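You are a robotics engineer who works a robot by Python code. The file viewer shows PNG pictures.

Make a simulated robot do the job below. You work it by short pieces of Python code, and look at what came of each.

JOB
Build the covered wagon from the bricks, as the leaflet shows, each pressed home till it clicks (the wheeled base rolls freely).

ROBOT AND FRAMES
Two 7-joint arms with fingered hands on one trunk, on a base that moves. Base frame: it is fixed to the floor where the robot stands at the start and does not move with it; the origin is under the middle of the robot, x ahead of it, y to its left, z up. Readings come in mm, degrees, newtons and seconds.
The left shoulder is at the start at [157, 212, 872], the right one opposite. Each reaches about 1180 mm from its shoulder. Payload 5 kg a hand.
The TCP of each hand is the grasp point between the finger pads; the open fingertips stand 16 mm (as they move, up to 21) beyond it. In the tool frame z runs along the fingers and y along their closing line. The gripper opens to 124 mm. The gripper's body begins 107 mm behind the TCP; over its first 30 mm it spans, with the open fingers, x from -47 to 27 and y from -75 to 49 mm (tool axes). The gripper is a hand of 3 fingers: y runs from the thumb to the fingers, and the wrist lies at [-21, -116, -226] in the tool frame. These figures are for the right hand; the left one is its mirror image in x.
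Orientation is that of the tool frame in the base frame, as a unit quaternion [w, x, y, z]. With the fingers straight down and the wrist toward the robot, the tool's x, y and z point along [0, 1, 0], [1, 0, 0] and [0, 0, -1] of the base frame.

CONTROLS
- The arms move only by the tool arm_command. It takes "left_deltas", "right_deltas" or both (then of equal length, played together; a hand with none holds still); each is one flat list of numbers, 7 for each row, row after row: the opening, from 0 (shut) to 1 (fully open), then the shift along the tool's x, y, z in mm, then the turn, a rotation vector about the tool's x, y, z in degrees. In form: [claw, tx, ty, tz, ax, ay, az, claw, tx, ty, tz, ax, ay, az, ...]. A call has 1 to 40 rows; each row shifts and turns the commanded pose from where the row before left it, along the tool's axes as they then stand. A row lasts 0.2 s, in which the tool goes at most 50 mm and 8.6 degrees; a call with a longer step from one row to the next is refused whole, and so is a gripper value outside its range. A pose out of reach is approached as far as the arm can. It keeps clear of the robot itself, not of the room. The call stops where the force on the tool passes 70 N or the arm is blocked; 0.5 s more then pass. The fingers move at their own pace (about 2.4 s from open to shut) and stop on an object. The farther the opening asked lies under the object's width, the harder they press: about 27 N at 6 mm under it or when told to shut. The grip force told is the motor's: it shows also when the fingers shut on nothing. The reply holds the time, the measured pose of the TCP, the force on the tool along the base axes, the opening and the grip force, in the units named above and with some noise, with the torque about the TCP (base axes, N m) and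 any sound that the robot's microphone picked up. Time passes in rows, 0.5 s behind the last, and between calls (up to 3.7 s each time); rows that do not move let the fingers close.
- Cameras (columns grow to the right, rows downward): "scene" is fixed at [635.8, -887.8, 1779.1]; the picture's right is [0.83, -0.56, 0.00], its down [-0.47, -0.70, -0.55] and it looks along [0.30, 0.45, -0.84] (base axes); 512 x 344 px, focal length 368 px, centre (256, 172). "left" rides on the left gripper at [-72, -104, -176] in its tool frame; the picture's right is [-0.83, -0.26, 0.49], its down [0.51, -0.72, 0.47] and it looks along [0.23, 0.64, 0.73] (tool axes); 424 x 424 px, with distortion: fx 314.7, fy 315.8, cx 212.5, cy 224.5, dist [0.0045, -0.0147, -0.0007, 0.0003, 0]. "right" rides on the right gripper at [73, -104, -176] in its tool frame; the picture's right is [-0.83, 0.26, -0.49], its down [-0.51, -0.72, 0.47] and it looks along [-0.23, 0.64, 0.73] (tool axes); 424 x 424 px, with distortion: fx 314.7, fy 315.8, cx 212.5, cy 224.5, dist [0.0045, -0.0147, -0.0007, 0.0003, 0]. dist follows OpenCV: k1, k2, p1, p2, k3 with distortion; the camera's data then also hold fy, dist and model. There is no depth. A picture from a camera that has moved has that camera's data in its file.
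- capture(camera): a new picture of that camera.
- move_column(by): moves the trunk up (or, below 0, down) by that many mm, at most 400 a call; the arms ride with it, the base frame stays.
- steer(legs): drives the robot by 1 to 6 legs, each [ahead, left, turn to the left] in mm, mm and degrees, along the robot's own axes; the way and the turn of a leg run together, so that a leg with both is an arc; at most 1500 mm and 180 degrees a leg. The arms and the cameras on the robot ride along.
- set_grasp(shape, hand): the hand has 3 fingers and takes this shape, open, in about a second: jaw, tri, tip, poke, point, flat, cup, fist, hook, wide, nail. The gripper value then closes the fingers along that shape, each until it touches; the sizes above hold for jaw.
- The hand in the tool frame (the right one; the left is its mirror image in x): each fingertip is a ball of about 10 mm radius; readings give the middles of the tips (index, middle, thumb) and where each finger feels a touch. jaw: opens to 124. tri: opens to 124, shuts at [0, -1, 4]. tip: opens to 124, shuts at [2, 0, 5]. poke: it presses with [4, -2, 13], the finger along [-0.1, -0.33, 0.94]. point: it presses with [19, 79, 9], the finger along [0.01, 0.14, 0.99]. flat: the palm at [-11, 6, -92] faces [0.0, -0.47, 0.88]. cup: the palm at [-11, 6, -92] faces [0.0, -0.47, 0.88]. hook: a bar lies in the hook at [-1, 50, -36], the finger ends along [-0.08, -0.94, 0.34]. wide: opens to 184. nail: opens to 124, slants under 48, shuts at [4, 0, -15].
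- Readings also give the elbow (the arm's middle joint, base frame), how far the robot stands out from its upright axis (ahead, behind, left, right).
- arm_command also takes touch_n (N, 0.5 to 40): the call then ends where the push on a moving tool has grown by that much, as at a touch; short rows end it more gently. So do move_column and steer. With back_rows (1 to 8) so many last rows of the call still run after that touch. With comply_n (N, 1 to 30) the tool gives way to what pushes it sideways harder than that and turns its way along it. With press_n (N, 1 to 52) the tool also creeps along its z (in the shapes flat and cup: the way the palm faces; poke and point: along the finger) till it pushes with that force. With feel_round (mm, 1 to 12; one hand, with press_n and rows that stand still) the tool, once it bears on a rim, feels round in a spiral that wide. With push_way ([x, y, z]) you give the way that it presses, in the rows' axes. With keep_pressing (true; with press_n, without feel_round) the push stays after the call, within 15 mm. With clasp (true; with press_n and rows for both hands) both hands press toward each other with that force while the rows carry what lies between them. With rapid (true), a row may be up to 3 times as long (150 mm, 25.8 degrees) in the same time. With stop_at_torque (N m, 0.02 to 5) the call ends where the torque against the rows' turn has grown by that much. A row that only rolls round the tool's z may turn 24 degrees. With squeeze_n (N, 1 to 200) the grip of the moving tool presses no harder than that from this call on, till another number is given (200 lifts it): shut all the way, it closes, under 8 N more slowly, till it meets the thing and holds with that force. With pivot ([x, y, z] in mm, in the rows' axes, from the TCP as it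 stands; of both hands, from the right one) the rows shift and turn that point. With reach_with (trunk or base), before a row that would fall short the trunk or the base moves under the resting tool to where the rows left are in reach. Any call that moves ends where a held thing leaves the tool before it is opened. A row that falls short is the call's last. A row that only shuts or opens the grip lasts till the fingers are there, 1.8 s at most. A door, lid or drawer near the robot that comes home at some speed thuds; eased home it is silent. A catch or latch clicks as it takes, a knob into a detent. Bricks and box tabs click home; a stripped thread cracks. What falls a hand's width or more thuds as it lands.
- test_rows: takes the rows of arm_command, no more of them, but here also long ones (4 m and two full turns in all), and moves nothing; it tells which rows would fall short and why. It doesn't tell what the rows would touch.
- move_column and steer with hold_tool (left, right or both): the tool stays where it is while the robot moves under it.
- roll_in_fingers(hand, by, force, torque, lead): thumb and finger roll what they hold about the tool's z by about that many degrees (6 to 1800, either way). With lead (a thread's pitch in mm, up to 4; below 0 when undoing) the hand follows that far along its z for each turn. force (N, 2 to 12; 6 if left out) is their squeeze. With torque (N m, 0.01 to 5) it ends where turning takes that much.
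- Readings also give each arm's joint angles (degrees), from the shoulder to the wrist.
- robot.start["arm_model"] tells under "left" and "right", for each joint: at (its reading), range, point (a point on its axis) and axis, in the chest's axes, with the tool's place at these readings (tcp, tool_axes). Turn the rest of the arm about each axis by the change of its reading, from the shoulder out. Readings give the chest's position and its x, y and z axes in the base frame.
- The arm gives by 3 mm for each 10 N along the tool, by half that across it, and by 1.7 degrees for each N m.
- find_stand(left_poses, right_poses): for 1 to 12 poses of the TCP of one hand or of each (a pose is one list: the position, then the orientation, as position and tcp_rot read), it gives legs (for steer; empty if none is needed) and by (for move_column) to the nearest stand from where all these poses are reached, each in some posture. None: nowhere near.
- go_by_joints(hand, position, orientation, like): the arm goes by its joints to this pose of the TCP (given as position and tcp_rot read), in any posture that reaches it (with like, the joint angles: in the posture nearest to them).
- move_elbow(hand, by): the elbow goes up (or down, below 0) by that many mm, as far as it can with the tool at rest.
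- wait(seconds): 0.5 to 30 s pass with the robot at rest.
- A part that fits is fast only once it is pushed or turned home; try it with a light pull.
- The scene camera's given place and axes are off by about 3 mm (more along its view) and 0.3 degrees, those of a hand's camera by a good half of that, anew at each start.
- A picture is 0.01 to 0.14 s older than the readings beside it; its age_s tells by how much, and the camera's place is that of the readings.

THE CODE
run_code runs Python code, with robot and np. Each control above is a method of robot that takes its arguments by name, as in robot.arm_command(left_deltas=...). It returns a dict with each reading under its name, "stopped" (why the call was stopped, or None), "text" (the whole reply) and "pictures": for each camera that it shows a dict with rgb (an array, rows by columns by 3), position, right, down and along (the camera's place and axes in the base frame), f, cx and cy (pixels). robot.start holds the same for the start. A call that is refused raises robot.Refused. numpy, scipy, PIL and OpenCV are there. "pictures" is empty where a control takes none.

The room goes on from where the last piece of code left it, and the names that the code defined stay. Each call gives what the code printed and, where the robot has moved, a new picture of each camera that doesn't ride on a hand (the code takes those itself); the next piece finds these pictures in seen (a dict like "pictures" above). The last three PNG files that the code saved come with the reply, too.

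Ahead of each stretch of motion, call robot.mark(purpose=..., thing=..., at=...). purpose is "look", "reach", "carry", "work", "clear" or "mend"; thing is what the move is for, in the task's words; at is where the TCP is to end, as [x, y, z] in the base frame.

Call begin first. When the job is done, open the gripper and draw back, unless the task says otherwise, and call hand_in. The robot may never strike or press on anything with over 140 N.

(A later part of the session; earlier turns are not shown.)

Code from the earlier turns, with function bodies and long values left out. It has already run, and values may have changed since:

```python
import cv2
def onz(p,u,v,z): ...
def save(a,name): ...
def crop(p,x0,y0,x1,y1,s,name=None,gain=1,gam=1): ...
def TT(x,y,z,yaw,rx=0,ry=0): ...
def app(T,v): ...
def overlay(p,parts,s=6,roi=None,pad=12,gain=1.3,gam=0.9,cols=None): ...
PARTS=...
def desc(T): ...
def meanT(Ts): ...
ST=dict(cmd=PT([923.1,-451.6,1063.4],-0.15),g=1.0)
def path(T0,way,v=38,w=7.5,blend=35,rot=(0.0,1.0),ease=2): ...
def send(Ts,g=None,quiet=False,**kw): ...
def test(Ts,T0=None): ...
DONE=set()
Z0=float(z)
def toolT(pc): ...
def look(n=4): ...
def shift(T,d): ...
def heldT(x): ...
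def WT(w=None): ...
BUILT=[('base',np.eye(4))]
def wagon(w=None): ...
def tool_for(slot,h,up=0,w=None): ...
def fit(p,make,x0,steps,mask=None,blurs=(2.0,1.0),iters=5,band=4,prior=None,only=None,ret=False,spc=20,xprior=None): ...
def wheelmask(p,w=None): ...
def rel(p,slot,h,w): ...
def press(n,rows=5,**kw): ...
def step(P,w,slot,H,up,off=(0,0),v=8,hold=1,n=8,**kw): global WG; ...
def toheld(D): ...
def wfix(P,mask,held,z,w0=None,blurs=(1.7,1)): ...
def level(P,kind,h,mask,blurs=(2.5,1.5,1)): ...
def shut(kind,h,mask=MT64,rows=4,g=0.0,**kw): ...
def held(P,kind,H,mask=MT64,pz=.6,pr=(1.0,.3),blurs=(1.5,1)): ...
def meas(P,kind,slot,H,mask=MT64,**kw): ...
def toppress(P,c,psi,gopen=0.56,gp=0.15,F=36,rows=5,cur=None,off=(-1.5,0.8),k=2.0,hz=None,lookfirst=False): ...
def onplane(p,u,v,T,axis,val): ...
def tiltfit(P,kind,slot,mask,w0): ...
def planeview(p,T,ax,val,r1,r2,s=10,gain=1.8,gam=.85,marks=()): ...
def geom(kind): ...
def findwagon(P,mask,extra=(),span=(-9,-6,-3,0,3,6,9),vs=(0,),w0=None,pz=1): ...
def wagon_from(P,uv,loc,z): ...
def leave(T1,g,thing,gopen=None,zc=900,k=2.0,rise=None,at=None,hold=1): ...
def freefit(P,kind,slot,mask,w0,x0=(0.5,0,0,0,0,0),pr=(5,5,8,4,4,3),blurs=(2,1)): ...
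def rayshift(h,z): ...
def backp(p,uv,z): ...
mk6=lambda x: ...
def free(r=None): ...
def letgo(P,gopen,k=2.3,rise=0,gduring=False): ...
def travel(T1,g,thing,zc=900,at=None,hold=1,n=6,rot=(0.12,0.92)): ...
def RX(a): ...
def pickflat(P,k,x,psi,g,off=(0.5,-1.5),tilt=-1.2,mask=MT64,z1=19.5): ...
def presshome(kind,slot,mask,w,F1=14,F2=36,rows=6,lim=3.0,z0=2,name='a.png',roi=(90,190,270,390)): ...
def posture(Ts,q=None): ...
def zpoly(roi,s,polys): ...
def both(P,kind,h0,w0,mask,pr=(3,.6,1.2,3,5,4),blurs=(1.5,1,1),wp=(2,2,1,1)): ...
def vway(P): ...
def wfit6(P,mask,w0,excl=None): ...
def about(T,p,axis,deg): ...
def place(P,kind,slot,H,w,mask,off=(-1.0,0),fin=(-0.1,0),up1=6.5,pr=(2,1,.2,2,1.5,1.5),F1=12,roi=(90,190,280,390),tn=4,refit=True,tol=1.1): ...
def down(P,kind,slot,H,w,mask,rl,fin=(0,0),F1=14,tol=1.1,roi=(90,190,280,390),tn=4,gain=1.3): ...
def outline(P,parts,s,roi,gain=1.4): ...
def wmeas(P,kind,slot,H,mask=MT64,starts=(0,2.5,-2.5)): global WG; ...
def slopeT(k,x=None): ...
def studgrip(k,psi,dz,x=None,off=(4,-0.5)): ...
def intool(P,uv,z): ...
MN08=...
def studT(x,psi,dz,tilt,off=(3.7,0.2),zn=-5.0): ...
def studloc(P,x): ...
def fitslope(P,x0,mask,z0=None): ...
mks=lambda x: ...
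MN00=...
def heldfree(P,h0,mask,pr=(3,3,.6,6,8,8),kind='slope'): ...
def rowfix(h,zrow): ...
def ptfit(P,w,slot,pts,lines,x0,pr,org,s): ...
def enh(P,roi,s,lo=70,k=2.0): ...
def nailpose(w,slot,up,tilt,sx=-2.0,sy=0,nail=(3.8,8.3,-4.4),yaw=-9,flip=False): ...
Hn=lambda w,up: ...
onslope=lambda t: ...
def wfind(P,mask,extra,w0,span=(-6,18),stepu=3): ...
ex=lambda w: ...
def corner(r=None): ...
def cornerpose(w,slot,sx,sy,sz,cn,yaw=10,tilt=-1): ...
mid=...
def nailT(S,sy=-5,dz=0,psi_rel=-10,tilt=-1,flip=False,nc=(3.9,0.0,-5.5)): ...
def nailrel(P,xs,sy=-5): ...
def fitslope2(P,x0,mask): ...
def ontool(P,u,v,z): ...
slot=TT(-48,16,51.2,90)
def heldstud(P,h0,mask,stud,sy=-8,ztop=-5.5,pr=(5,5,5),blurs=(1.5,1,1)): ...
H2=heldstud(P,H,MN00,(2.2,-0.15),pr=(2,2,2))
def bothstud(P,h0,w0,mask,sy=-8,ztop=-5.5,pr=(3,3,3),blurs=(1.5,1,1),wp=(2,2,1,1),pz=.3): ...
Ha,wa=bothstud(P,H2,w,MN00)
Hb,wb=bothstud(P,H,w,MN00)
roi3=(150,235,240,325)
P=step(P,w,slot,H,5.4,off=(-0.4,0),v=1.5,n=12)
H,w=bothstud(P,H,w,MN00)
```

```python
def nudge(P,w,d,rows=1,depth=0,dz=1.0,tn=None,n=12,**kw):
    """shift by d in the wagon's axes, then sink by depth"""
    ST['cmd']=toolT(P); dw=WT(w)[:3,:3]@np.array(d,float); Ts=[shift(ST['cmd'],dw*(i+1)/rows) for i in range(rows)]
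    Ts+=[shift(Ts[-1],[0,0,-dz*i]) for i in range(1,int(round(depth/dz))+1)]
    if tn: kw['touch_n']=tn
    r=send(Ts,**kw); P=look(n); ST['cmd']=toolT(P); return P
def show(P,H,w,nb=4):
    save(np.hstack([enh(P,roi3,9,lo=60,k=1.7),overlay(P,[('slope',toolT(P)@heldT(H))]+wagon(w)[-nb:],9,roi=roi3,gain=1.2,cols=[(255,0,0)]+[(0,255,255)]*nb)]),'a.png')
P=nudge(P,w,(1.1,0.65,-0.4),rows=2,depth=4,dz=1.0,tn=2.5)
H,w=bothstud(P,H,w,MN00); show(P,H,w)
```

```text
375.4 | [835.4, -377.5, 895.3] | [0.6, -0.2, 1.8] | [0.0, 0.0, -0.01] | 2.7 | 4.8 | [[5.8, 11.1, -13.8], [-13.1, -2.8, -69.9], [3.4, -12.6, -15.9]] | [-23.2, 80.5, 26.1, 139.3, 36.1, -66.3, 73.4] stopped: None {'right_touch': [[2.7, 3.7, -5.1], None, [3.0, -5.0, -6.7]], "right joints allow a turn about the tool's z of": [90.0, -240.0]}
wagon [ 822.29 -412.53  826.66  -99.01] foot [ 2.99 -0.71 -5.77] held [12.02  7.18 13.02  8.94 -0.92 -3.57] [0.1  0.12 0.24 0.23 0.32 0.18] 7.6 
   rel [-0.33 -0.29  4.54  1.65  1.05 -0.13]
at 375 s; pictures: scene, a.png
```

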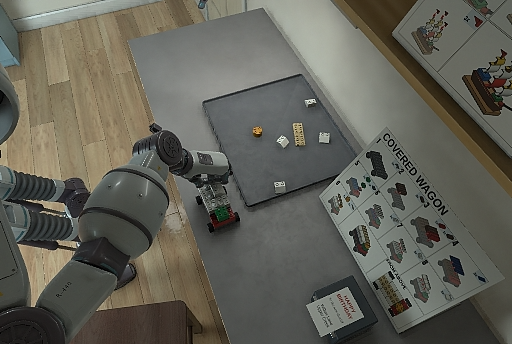

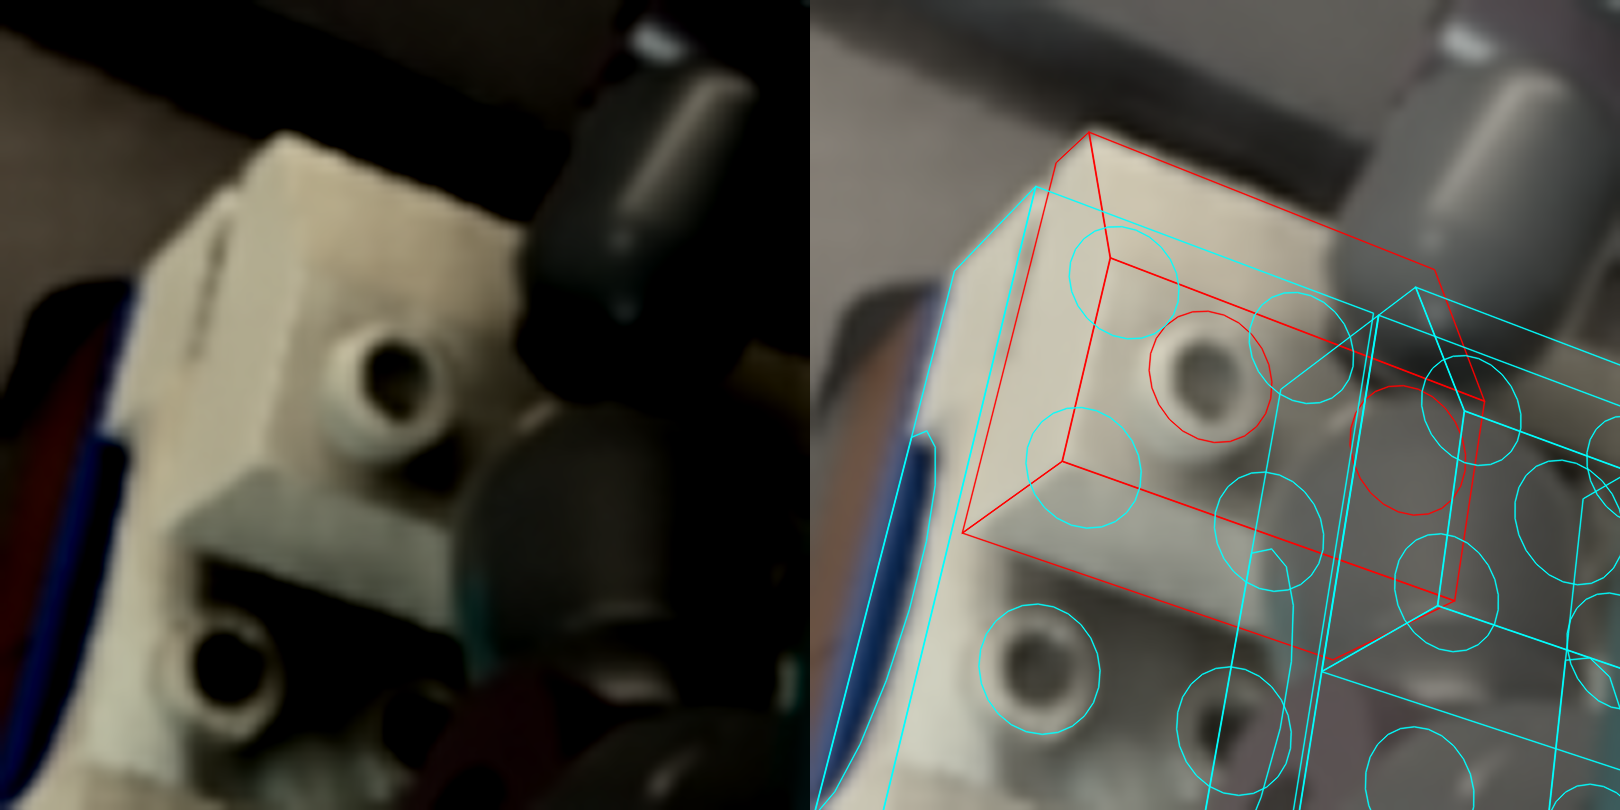

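```python
r=press(8,4); P=look(12); ST['cmd']=toolT(P)
H,w=bothstud(P,H,w,MN00,pz=.6); show(P,H,w)
```

```text
376.7 | [836.0, -376.2, 893.3] | [-0.5, -0.1, 6.8] | [0.03, 0.0, 0.0] | 3.9 | 10.9 | [[5.8, 11.1, -13.8], [-13.1, -2.8, -69.9], [2.8, -13.0, -15.9]] | [-23.2, 80.5, 25.7, 139.3, 35.5, -65.9, 73.7] stopped: None {'left_mean force': [0.13, -0.05, 0.03], 'right_mean force': [-0.95, 0.16, 5.6], 'right_touch': [[4.3, 4.4, -6.9], None, [3.1, -5.5, -6.2]], "right joints allow a turn about the tool's z of": [90.0, -240.0]}
wagon [ 822.57 -412.32  826.54  -99.05] foot [ 3.31 -1.55 -6.45] held [12.58  6.92 11.96  8.66 -0.33 -5.4 ] [0.11 0.19 0.31 0.24 0.27 0.21] 7.7 
   rel [-0.46 -0.24  3.01  3.73  1.67 -0.45]
at 377 s; pictures: scene, a.png
```

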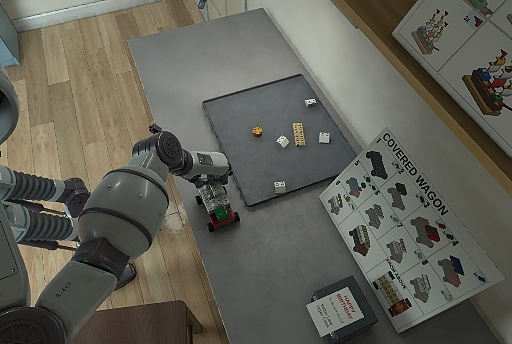

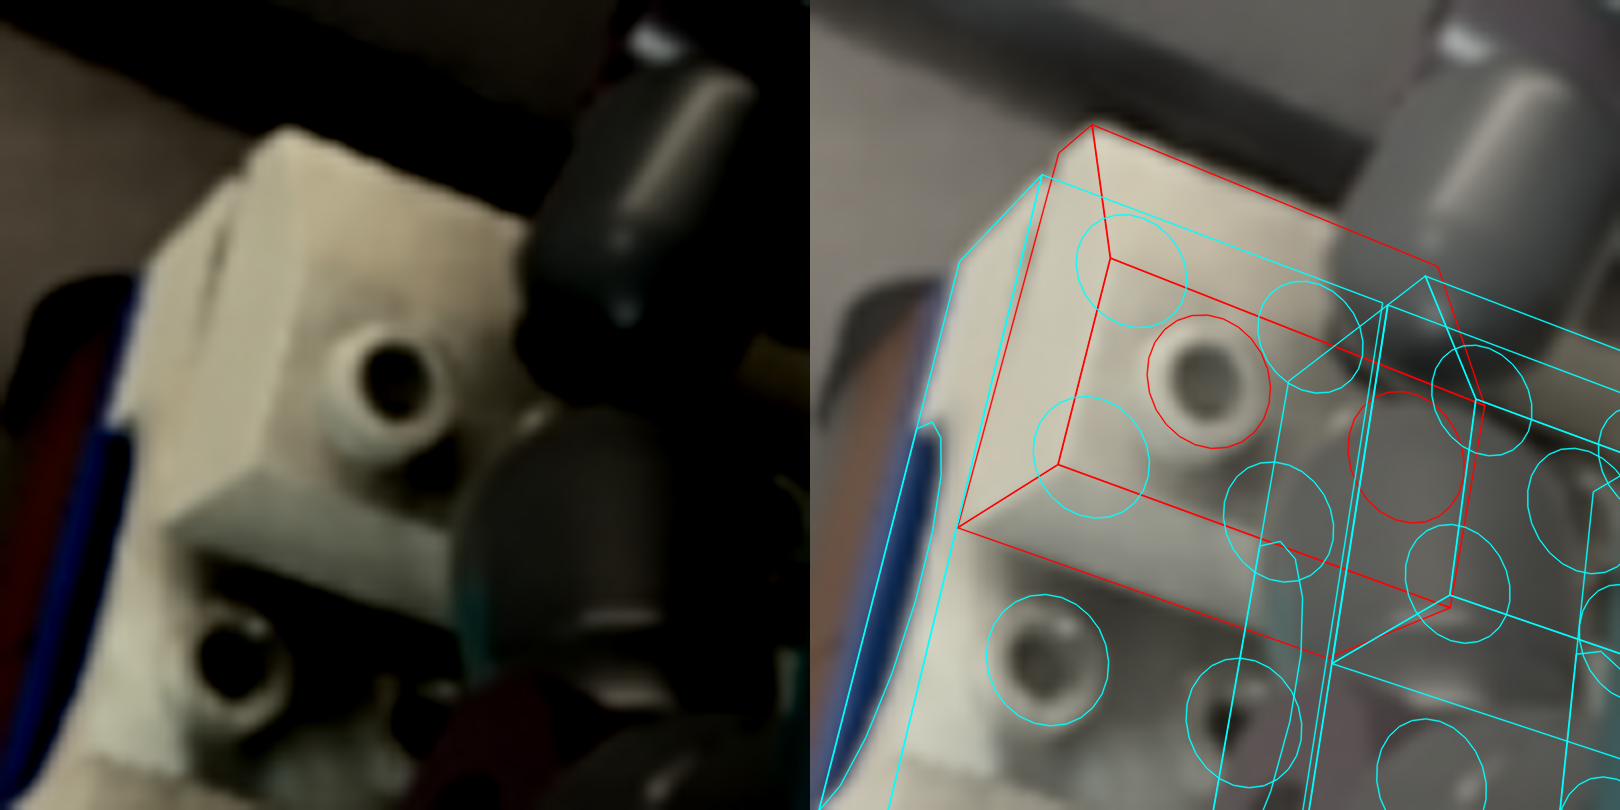

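```python
def pressmove(P,w,d,F,rows=4,still=2,n=12,**kw):
    ST['cmd']=toolT(P); dw=WT(w)[:3,:3]@np.array(d,float); Ts=[shift(ST['cmd'],dw*(i+1)/rows) for i in range(rows)]
    r=send(Ts+[Ts[-1]]*still,press_n=F,**kw); P=look(n); ST['cmd']=toolT(P); return P
P=pressmove(P,w,(0,1.3,0),17,rows=3,still=2)
H,w=bothstud(P,H,w,MN00,pz=.6); show(P,H,w)
```

```text
378.1 | [835.9, -375.6, 889.4] | [-3.2, 1.9, 15.7] | [0.06, -0.06, 0.02] | 6.0 | 11.0 | [[6.3, 10.7, -16.1], [-13.1, -2.8, -69.9], [3.4, -13.1, -16.2]] | [-23.0, 81.3, 24.6, 138.9, 34.8, -65.1, 74.7] stopped: None {'left_mean force': [-0.03, 0.07, 0.15], 'right_mean force': [-2.0, 0.26, 14.37], 'right_touch': [[4.7, 3.4, -7.4], None, [3.0, -6.7, -8.9]], "right joints allow a turn about the tool's z of": [90.0, -240.0], 'heard': 'click'}
wagon [ 823.09 -410.73  825.54  -98.96] foot [ 2.98 -0.48 -6.04] held [11.81  6.86 13.06  9.24 -1.37 -1.99] [0.11 0.18 0.32 0.2  0.3  0.2 ] 7.0 
   rel [-0.05  0.72 -0.63  0.49  0.71  0.2 ]
at 378 s; pictures: scene, a.png
```

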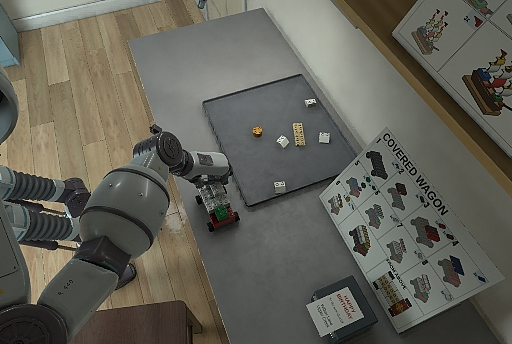

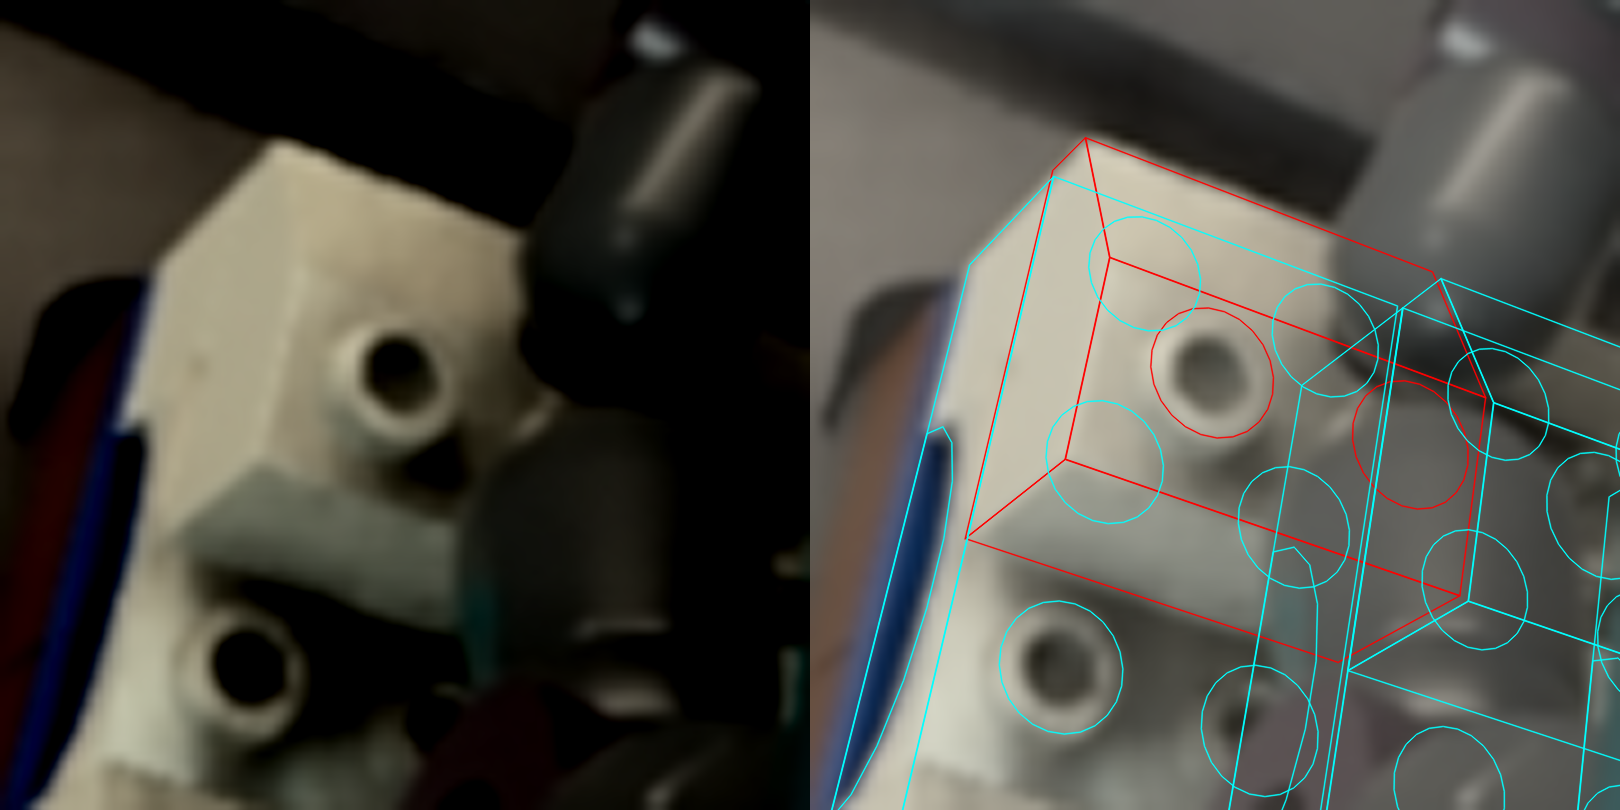

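```python
WG=w.copy()
k='s3'; v=PARTS[k]; S=TT(v[1],v[2],Z0,v[3]); T1=nailT(S,sy=-6,dz=14)
cur=shift(toolT(P),[0,0,20]); p0=cur[:3,3]; p1=T1[:3,3]
Ts=path(cur,[[p0[0],p0[1],930],[p1[0],p1[1],880],T1],blend=25,rot=(0.12,0.92))
print(desc(T1),test(Ts+[shift(T1,[0,0,-20])],cur)[:300]); print(posture(Ts))
print({k:np.round(v[1:],1).tolist() for k,v in PARTS.items() if k not in DONE})
print([ (j['range']) for j in robot.start['arm_model']['right']['joints']] if 'joints' in robot.start['arm_model']['right'] else robot.start['arm_model']['right'])
```

```text
[1117.37 -316.04  831.95  -80.47   -1.     -0.  ] every row is in reach
right fingertips at the last pose, as now bent (base frame): [[1125.0, -328.0, 801.0], [1104.0, -316.0, 854.0], [1118.0, -305.0, 801.0]]
(array([  80.,   43.,  -67.,   92.,   33., -110.,  118.]), np.float64(0.0), np.float64(5.5), np.float64(3.5), array([ 734., -482., 1076.]))
{'s1': [1319.4, -229.3, 68.7], 's2': [1254.9, -384.8, -127.5], 's3': [1129.5, -320.8, -70.5], 's5': [1021.0, -459.5, -115.0], 's6': [941.5, -369.8, 82.1], 'yellow': [1083.3, -238.4, -25.5], 'tan': [1197.1, -321.3, 59.0]}
{'at': [75.78, 119.97, 5.51, 109.89, 117.29, -77.5, 20.41], 'range': [[-66.0, 170.0], [-23.0, 147.0], [-147.0, 147.0], [2.0, 144.0], [-164.0, 164.0], [-115.0, 115.0], [-172.0, 172.0]], 'point': [[20.0, -128.0, 0.0], [20.0, -211.7, 0.0], [-49.5, -336.1, 17.6], [-205.8, -624.5, 94.1], [-175.1, -605.1, 235.3], [-79.4, -503.1, 501.0], [-24.7, -503.1, 494.8]], 'axis': [[0.0, -1.0, 0.0], [-0.2456, 0.0, -0.9694], [-0.4842, -0.8663, 0.1227], [-0.8595, 0.4972, 0.1187], [0.3187, 0.3398, 0.8848], [0.0389, -0.9374, 0.346], [0.9936, -0.0005, -0.1132]], 'slides': [False, False, False, False, False, False, False], 'tcp': [163.9, -481.8, 429.8], 'tool_axes': [[0.0006, 1.0, 0.0006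], [0.6883, -0.0009, 0.7254], [0.7254, 0.0, -0.6883]]}
at 378 s; pictures: scene
```

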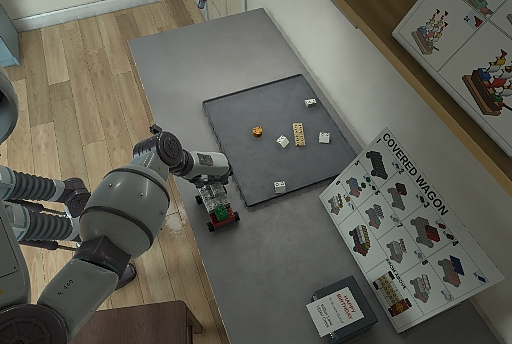

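```python
sc=seen['scene']
save(crop(sc,220,0,420,200,5,gain=1.6),'a.png')
for q in [(265,8),(300,60),(340,117),(362,148)]:
    print(q,onz(sc,q[0],q[1],800).round(0))
k='s1'; v=PARTS[k]; S=TT(v[1],v[2],Z0,v[3]); T1=nailT(S,sy=-6,dz=14); p1=T1[:3,3]
Ts=path(cur,[[p0[0],p0[1],930],[p1[0],p1[1],880],T1],blend=25,rot=(0.12,0.92))
print(desc(T1),test(Ts+[shift(T1,[0,0,-20])],cur)[:300]); print(posture(Ts))
for q in [(-47,49,-107),(-37,45,-70),(-13,-3,-70),(20,50,-70),(-21,-116,-226)]: print(q,app(T1,q).round(0))
```

```text
(265, 8) [1515.  353.  800.]
(300, 60) [1433.  -11.  800.]
(340, 117) [1367. -328.  800.]
(362, 148) [1338. -473.  800.]
[1325.5  -240.86  831.95   58.74   -1.      0.  ] every row is in reach
right fingertips at the last pose, as now bent (base frame): [[1326.0, -231.0, 800.0], [1335.0, -254.0, 854.0], [1316.0, -253.0, 801.0]]
(array([-66., 147.,  67.,  37., 148., -51., -72.]), np.float64(154.6), np.float64(0.0), np.float64(0.0), array([ 837., -412., 1257.]))
(-47, 49, -107) [1390. -225.  940.]
(-37, 45, -70) [1380. -223.  903.]
(-13, -3, -70) [1334. -251.  902.]
(20, 50, -70) [1334. -189.  903.]
(-21, -116, -226) [1281. -354. 1056.]
at 378 s; pictures: scene, a.png
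```

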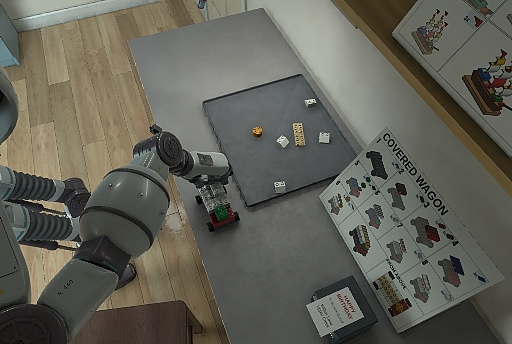

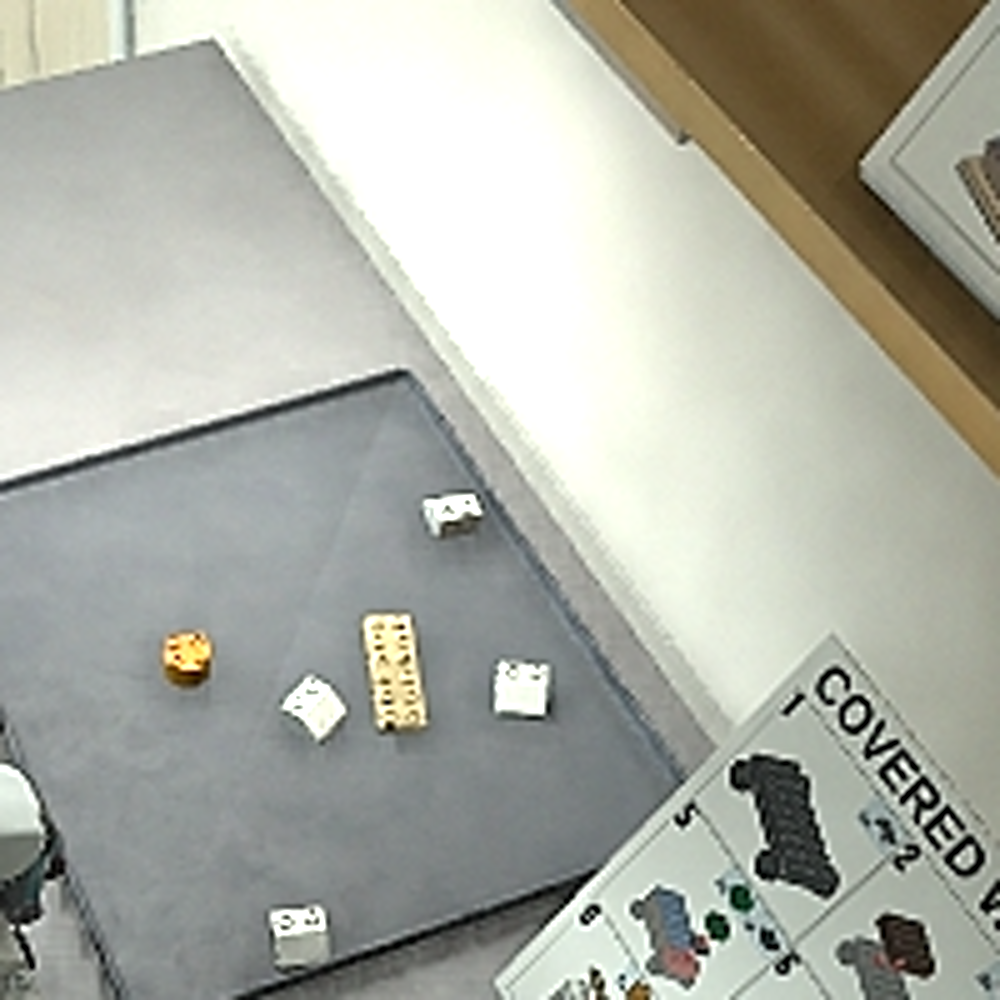

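```python
letgo(P,0.06,rise=12)
BUILT.append(('slope',slot)); DONE.add('s6')
T0=shift(T1,[-20,4,6])
P=travel(T0,0.06,'white slope',zc=930,at=nailT(S,sy=-6)[:3,3],n=8)
print(ST['r']['right_fingertips'],ST['r']['right_elbow'])
xs=fitslope2(P,[v[1],v[2],Z0,v[3]],MN08)
save(np.hstack([crop(P,0,0,424,424,2,gain=1.3),cv2.resize(overlay(P,[('slope',TT(*xs))],6,roi=(150,180,300,330),gain=1.3),(848,848))]),'a.png')
```

```text
letgo [836.8, -376.3, 903.0] [-0.3, -0.2, 0.1] 7.4 None None
None None None [-0.2, -0.4, 0.1] [82.8, 21.9, -30.6, 41.0, 69.8, -73.3, -60.9] aim [1305.5 -236.9  838.    58.7   -1.     0. ] is [1306.9 -237.3  834.4   58.6   -0.9    0.4]
[[5.2, 14.4, -13.9], [-13.0, -4.1, -57.0], [3.1, -14.0, -17.1]] [821.3, -339.2, 1067.4]
slope [1319.95 -230.2   804.52   70.55] 5.4 nails [-2.55 18.76 16.24] by scale [-1.72 18.03 14.56] 0.42
at 385 s; pictures: scene, a.png
```

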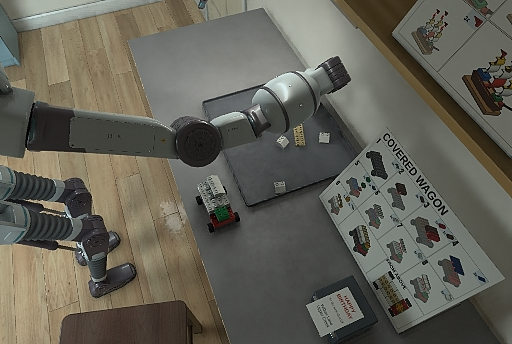

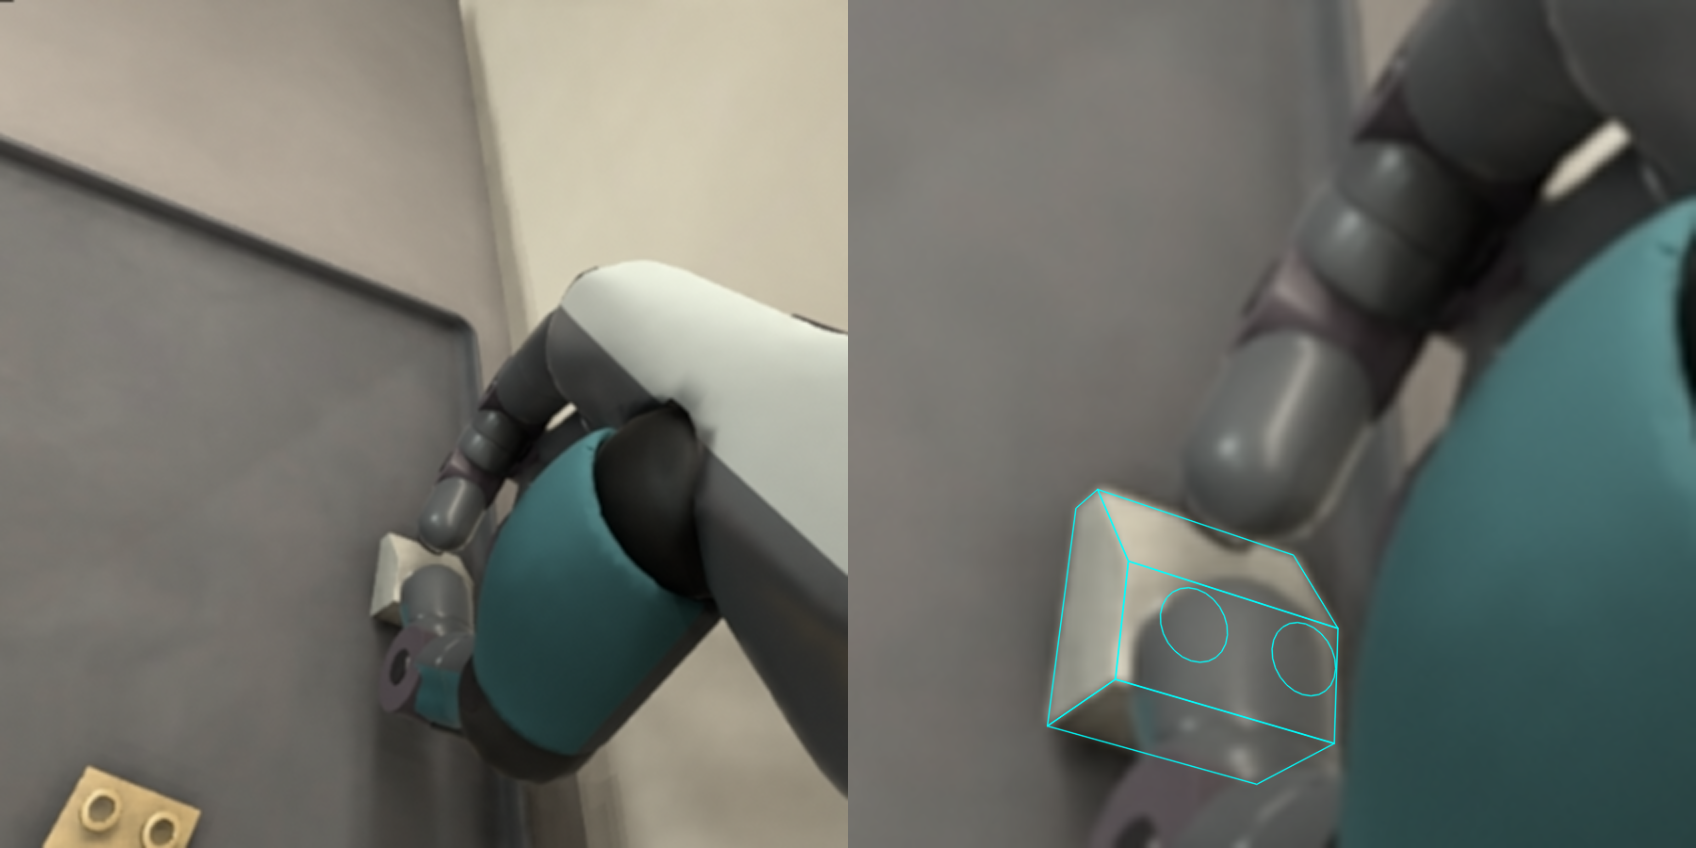

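```python
for q in [(462,20),(488,200),(510,330),(575,780),(588,845)]: print(onz(P,q[0]/2,q[1]/2,800).round(0))
ST['cmd']=toolT(P); T1=nailT(TT(*xs)@TT(0.4,0,0,0),sy=-5.5,dz=8.0,nc=(3.9,-0.2,-5.5))
Ts=path(ST['cmd'],[T1],v=5,w=3,ease=1); r=send(Ts+[Ts[-1]],touch_n=4); P=look(10)
print(desc(T1),desc(toolT(P)))
xs=fitslope2(P,xs,MN08)
roi=(130,180,280,330)
save(np.hstack([crop(P,*roi,6,gain=1.4),overlay(P,[('slope',TT(*xs))],6,roi=roi,gain=1.4)]),'a.png')
```

```text
[1505.  292.  800.]
[1450.   38.  800.]
[1427.  -80.  800.]
[1377. -309.  800.]
[1375. -331.  800.]
387.1 | [1326.0, -240.9, 827.2] | [-0.1, -0.2, -0.3] | [-0.02, -0.03, 0.01] | 7.5 | 0.1 | [[5.2, 14.4, -13.9], [-13.0, -4.1, -57.0], [3.1, -14.0, -17.1]] | [87.9, 18.4, -30.4, 28.5, 70.3, -72.2, -69.8] stopped: None {"right joints allow a turn about the tool's z of": [150.0, 0.0]}
[1326.15 -240.85  826.22   60.55   -1.      0.  ] [1326.84 -241.53  827.75   60.55   -1.07   -0.28]
slope [1320.93 -229.59  804.53   70.06] 7.7 nails [-0.85 -0.71  9.5 ] by scale [-0.27 -1.1   8.41] 0.35
at 387 s; pictures: scene, a.png
```

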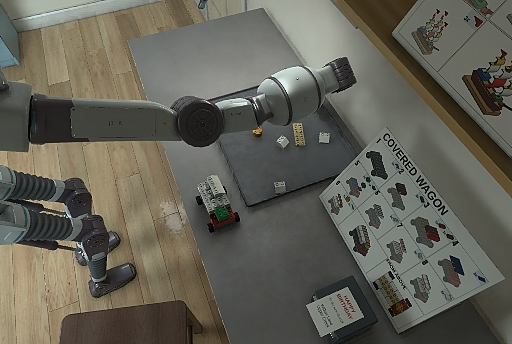

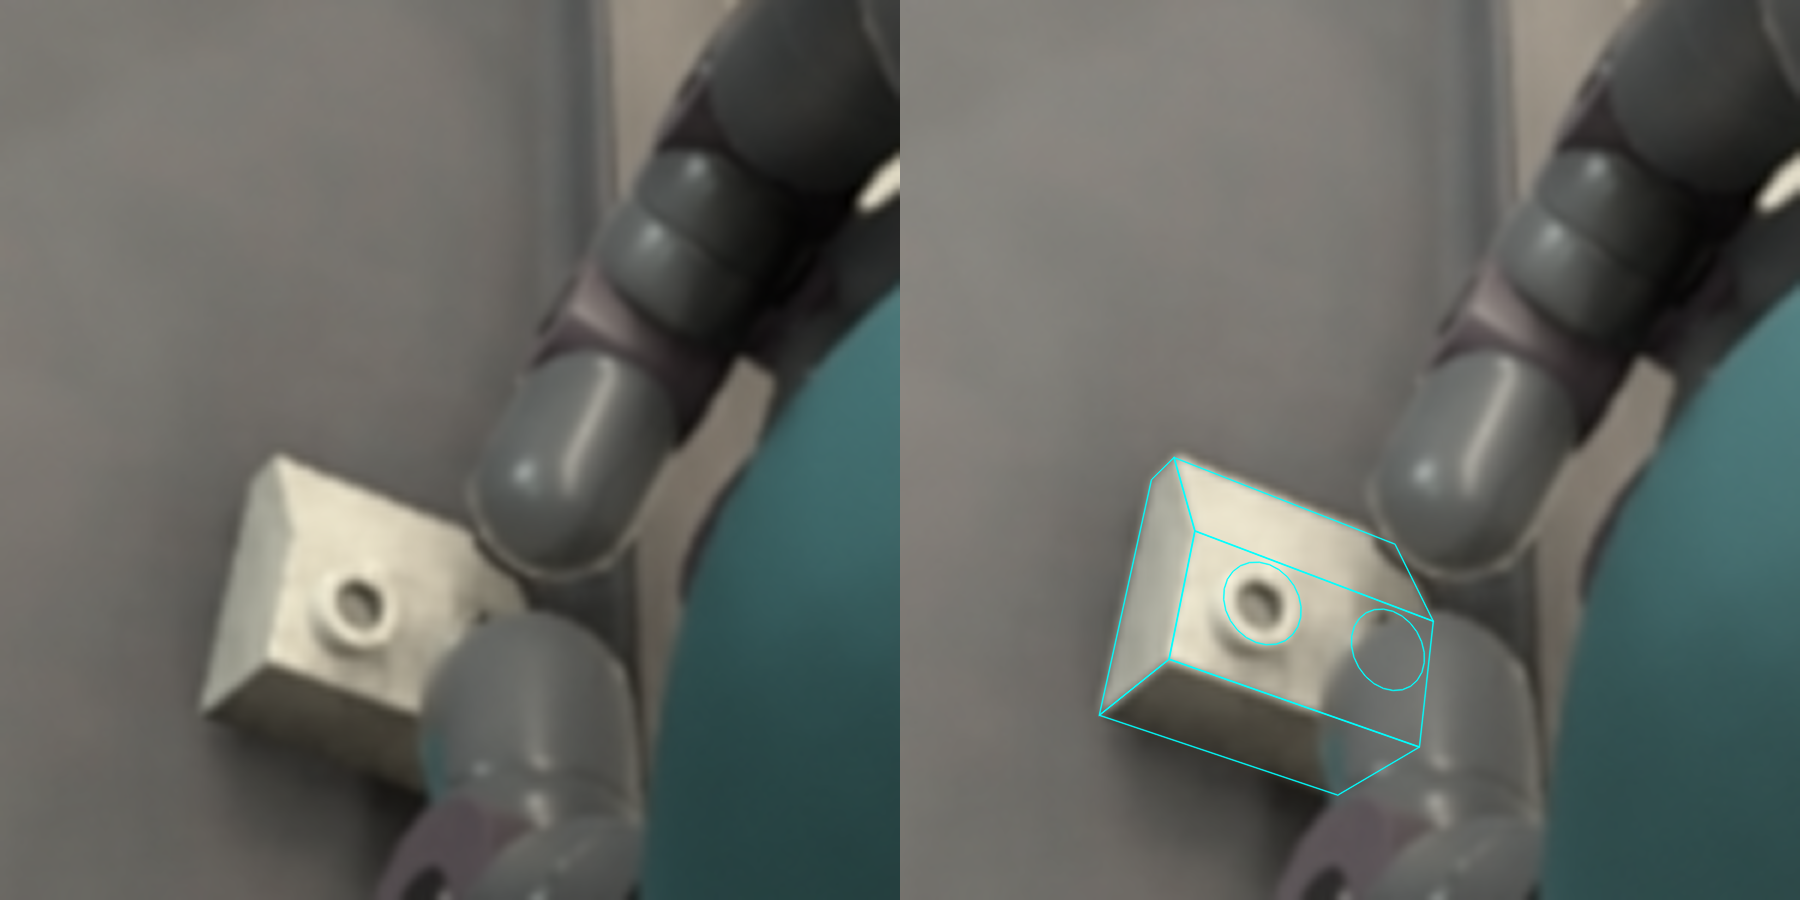

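```python
def nailsdown(P,xs,d,depth=12):
    ST['cmd']=toolT(P); dw=TT(*xs)[:3,:3]@np.array([d[0],d[1],0.])
    Ts=[shift(ST['cmd'],dw*.5+[0,0,-1.2]),shift(ST['cmd'],dw+[0,0,-2.6])]
    Ts+=[shift(Ts[-1],[0,0,-1.5*i]) for i in range(1,int((depth-2.6)/1.5)+2)]
    t=test(Ts); assert t.startswith('every row'),t
    r=send(Ts,touch_n=2.5); P=look(10); ST['cmd']=toolT(P); return P
P=nailsdown(P,xs,(0.9,0),12)
xs=fitslope2(P,xs,MN08)
save(np.hstack([crop(P,*roi,6,gain=1.4),overlay(P,[('slope',TT(*xs))],6,roi=roi,gain=1.4)]),'a.png')
```

```text
389.5 | [1325.6, -242.3, 818.4] | [0.0, 0.4, 0.9] | [0.0, 0.0, 0.03] | 8.3 | 0.0 | [[5.2, 14.4, -13.9], [-13.0, -4.1, -57.0], [3.1, -14.0, -17.1]] | [87.7, 18.0, -30.2, 27.4, 70.2, -71.5, -70.8] stopped: stopped in row 9 (right hand): the force on the tool changed by as much as was asked; the commanded pose now lies on the row's line, as far along as the tool got {'right_touch': [[0.1, 7.7, -6.8], None, None], "right joints allow a turn about the tool's z of": [150.0, 0.0], 'stopped in row 9 (right hand)': "the force on the tool changed by as much as was asked; the commanded pose now lies on the row's line, as far along as the tool got"}
slope [1319.68 -232.06  803.74   70.24] 7.8 nails [ 0.7   0.04 -0.1 ] by scale [ 1.67 -0.61 -1.75] 0.41
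at 389 s; pictures: scene, a.png
```

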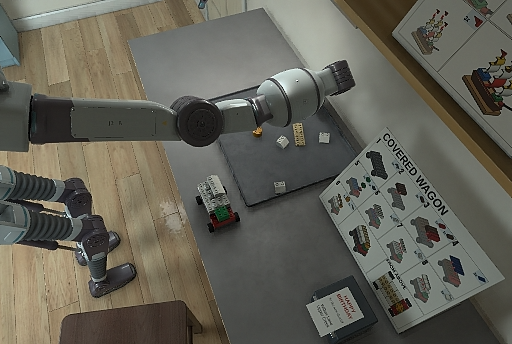

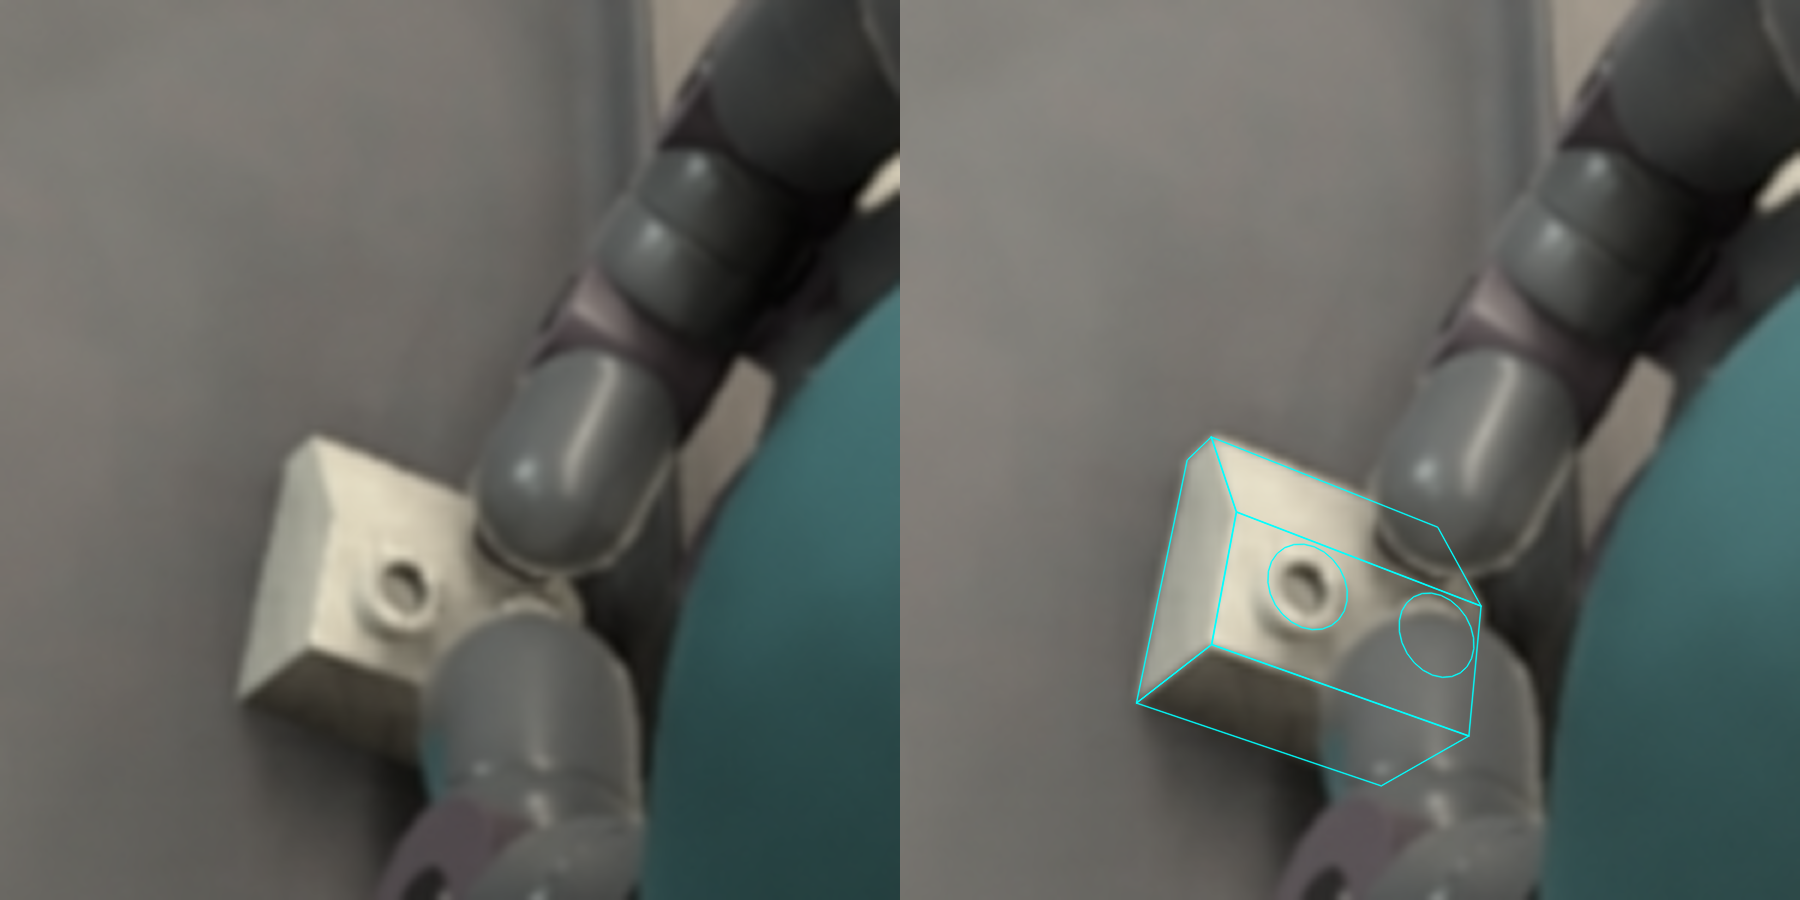

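```python
ST['g']=0
r=press(5,4,squeeze_n=11); P=look(6)
tc=r['right_touch']; print(tc)
assert tc[0] is not None and tc[2] is not None and r['right_finger_force']>6
slot=TT(16,16,51.2,90)
H=toheld(np.linalg.inv(toolT(P))@TT(*xs))
robot.mark(purpose="carry",thing="white slope",at=tool_for(slot,H)[:3,3].round().tolist())
ST['cmd']=meanT([toolT(P),P['read']])
Ts=[shift(ST['cmd'],[dx,0,z]) for dx,z in ((0,3),(0,9),(-1,17),(-5,27),(-13,39),(-24,50),(-33,57),(-37,60))]
r=send(Ts); P=look(12)
tc=r['right_touch']; mid=(np.array(tc[0])+np.array(tc[2]))/2
H=heldstud(P,H,MN00,mid[:2])
save(np.hstack([crop(P,*roi,6,gain=1.4),overlay(P,[('slope',toolT(P)@heldT(H))],6,roi=roi,gain=1.4)]),'a.png')
```

```text
390.8 | [1325.9, -242.2, 818.3] | [-0.6, -0.2, 5.4] | [0.04, -0.05, -0.01] | 7.0 | 5.0 | [[6.0, 12.4, -15.8], [-13.3, -5.5, -62.5], [3.1, -14.0, -17.1]] | [87.9, 17.9, -30.1, 27.0, 70.3, -71.4, -71.0] stopped: None {'left_mean force': [-0.1, -0.17, 0.14], 'right_mean force': [-0.07, -0.29, 4.58], 'right_touch': [[8.0, 5.9, -5.5], None, [1.8, -6.4, -8.1]], "right joints allow a turn about the tool's z of": [150.0, 0.0]}
[[8.0, 5.9, -5.5], None, [1.8, -6.4, -8.1]]
Traceback (most recent call last):
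  File "code221", line 5, in <module>
    assert tc[0] is not None and tc[2] is not None and r['right_finger_force']>6
           ^^^^^^^^^^^^^^^^^^^^^^^^^^^^^^^^^^^^^^^^^^^^^^^^^^^^^^^^^^^^^^^^^^^^^
AssertionError
at 391 s; pictures: scene
```

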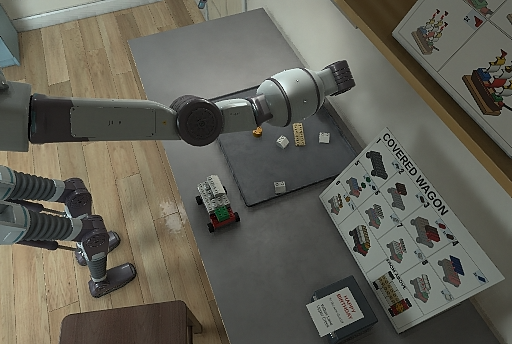

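```python
P0=P
r=press(3,4,squeeze_n=11); P=look(8)
xs=fitslope2(P,xs,MN00)
save(np.hstack([crop(P0,*roi,6,gain=1.4),overlay(P,[('slope',TT(*xs))],6,roi=roi,gain=1.4)]),'a.png')
```

```text
391.8 | [1325.9, -242.2, 818.4] | [0.5, 0.6, 3.3] | [0.04, 0.06, -0.04] | 6.7 | 5.1 | [[6.0, 12.4, -15.8], [-13.3, -5.5, -62.5], [3.1, -14.0, -17.1]] | [87.8, 17.9, -30.1, 27.0, 70.2, -71.4, -71.0] stopped: None {'left_mean force': [0.02, 0.2, 0.15], 'right_mean force': [-0.44, -0.31, 4.0], 'right_touch': [[7.0, 5.6, -5.9], None, [0.9, -6.1, -7.2]], "right joints allow a turn about the tool's z of": [150.0, 0.0]}
slope [1319.84 -231.85  803.69   69.97] 6.8 nails [ 0.7  -0.05 -0.14] by scale [ 1.08 -0.37 -0.96] 0.31
at 392 s; pictures: scene, a.png
```

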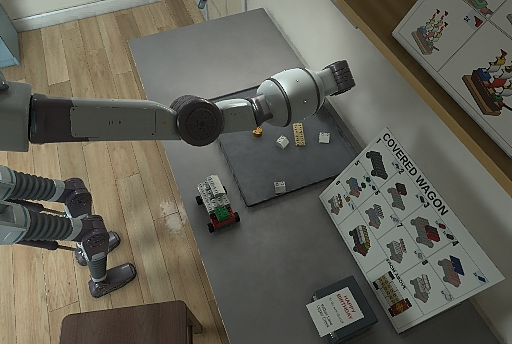

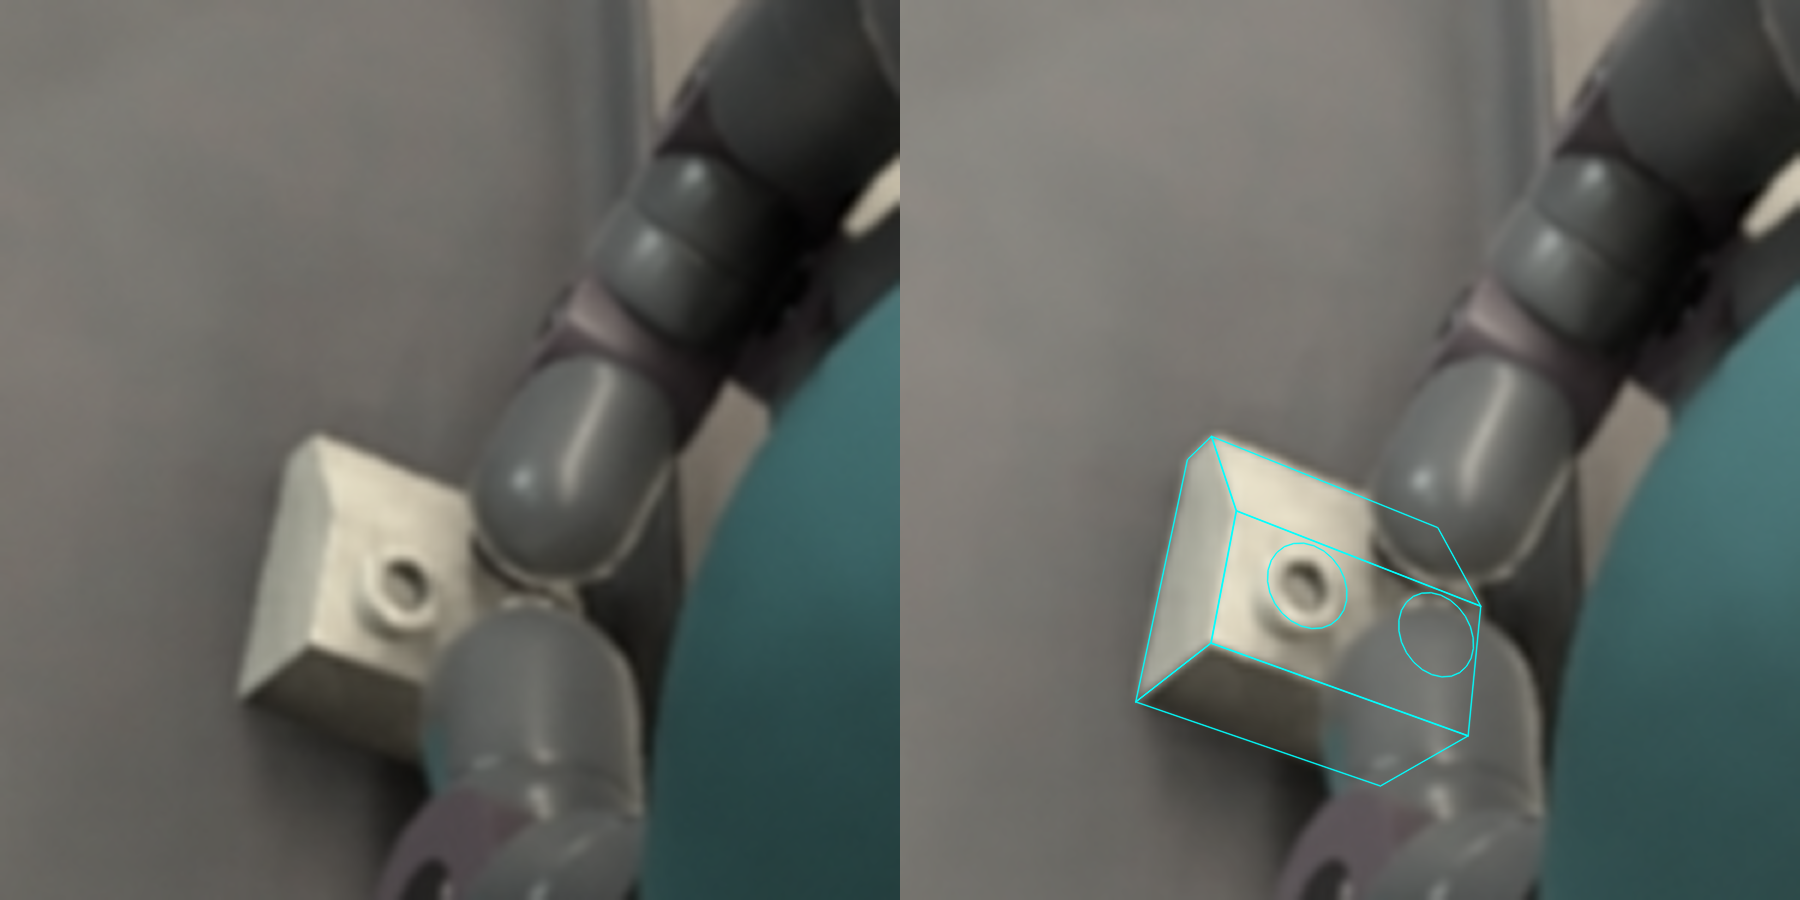

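```python
r=press(1,4,squeeze_n=11); P=look(8)
xs=fitslope2(P,xs,MN00)
save(np.hstack([crop(P,*roi,6,gain=1.4),overlay(P,[('slope',TT(*xs))],6,roi=roi,gain=1.4)]),'a.png')
```

```text
393.1 | [1324.0, -242.2, 818.9] | [1.4, -0.1, 2.6] | [0.01, 0.0, -0.02] | 4.8 | 8.0 | [[6.0, 12.4, -15.8], [-13.4, -3.8, -65.9], [2.8, -11.9, -16.8]] | [87.8, 18.0, -30.1, 27.3, 70.2, -71.6, -70.8] stopped: None {'left_mean force': [-0.07, -0.15, -0.05], 'right_mean force': [0.26, -0.39, 2.15], 'right_touch': [[5.1, 4.9, -6.3], None, [1.9, -4.8, -7.0]], "right joints allow a turn about the tool's z of": [150.0, 0.0]}
slope [1318.87 -231.15  804.16   72.68] 6.4 nails [-0.69 -0.24  0.83] by scale [-0.34 -0.44  0.32] 0.27
at 393 s; pictures: scene, a.png
```

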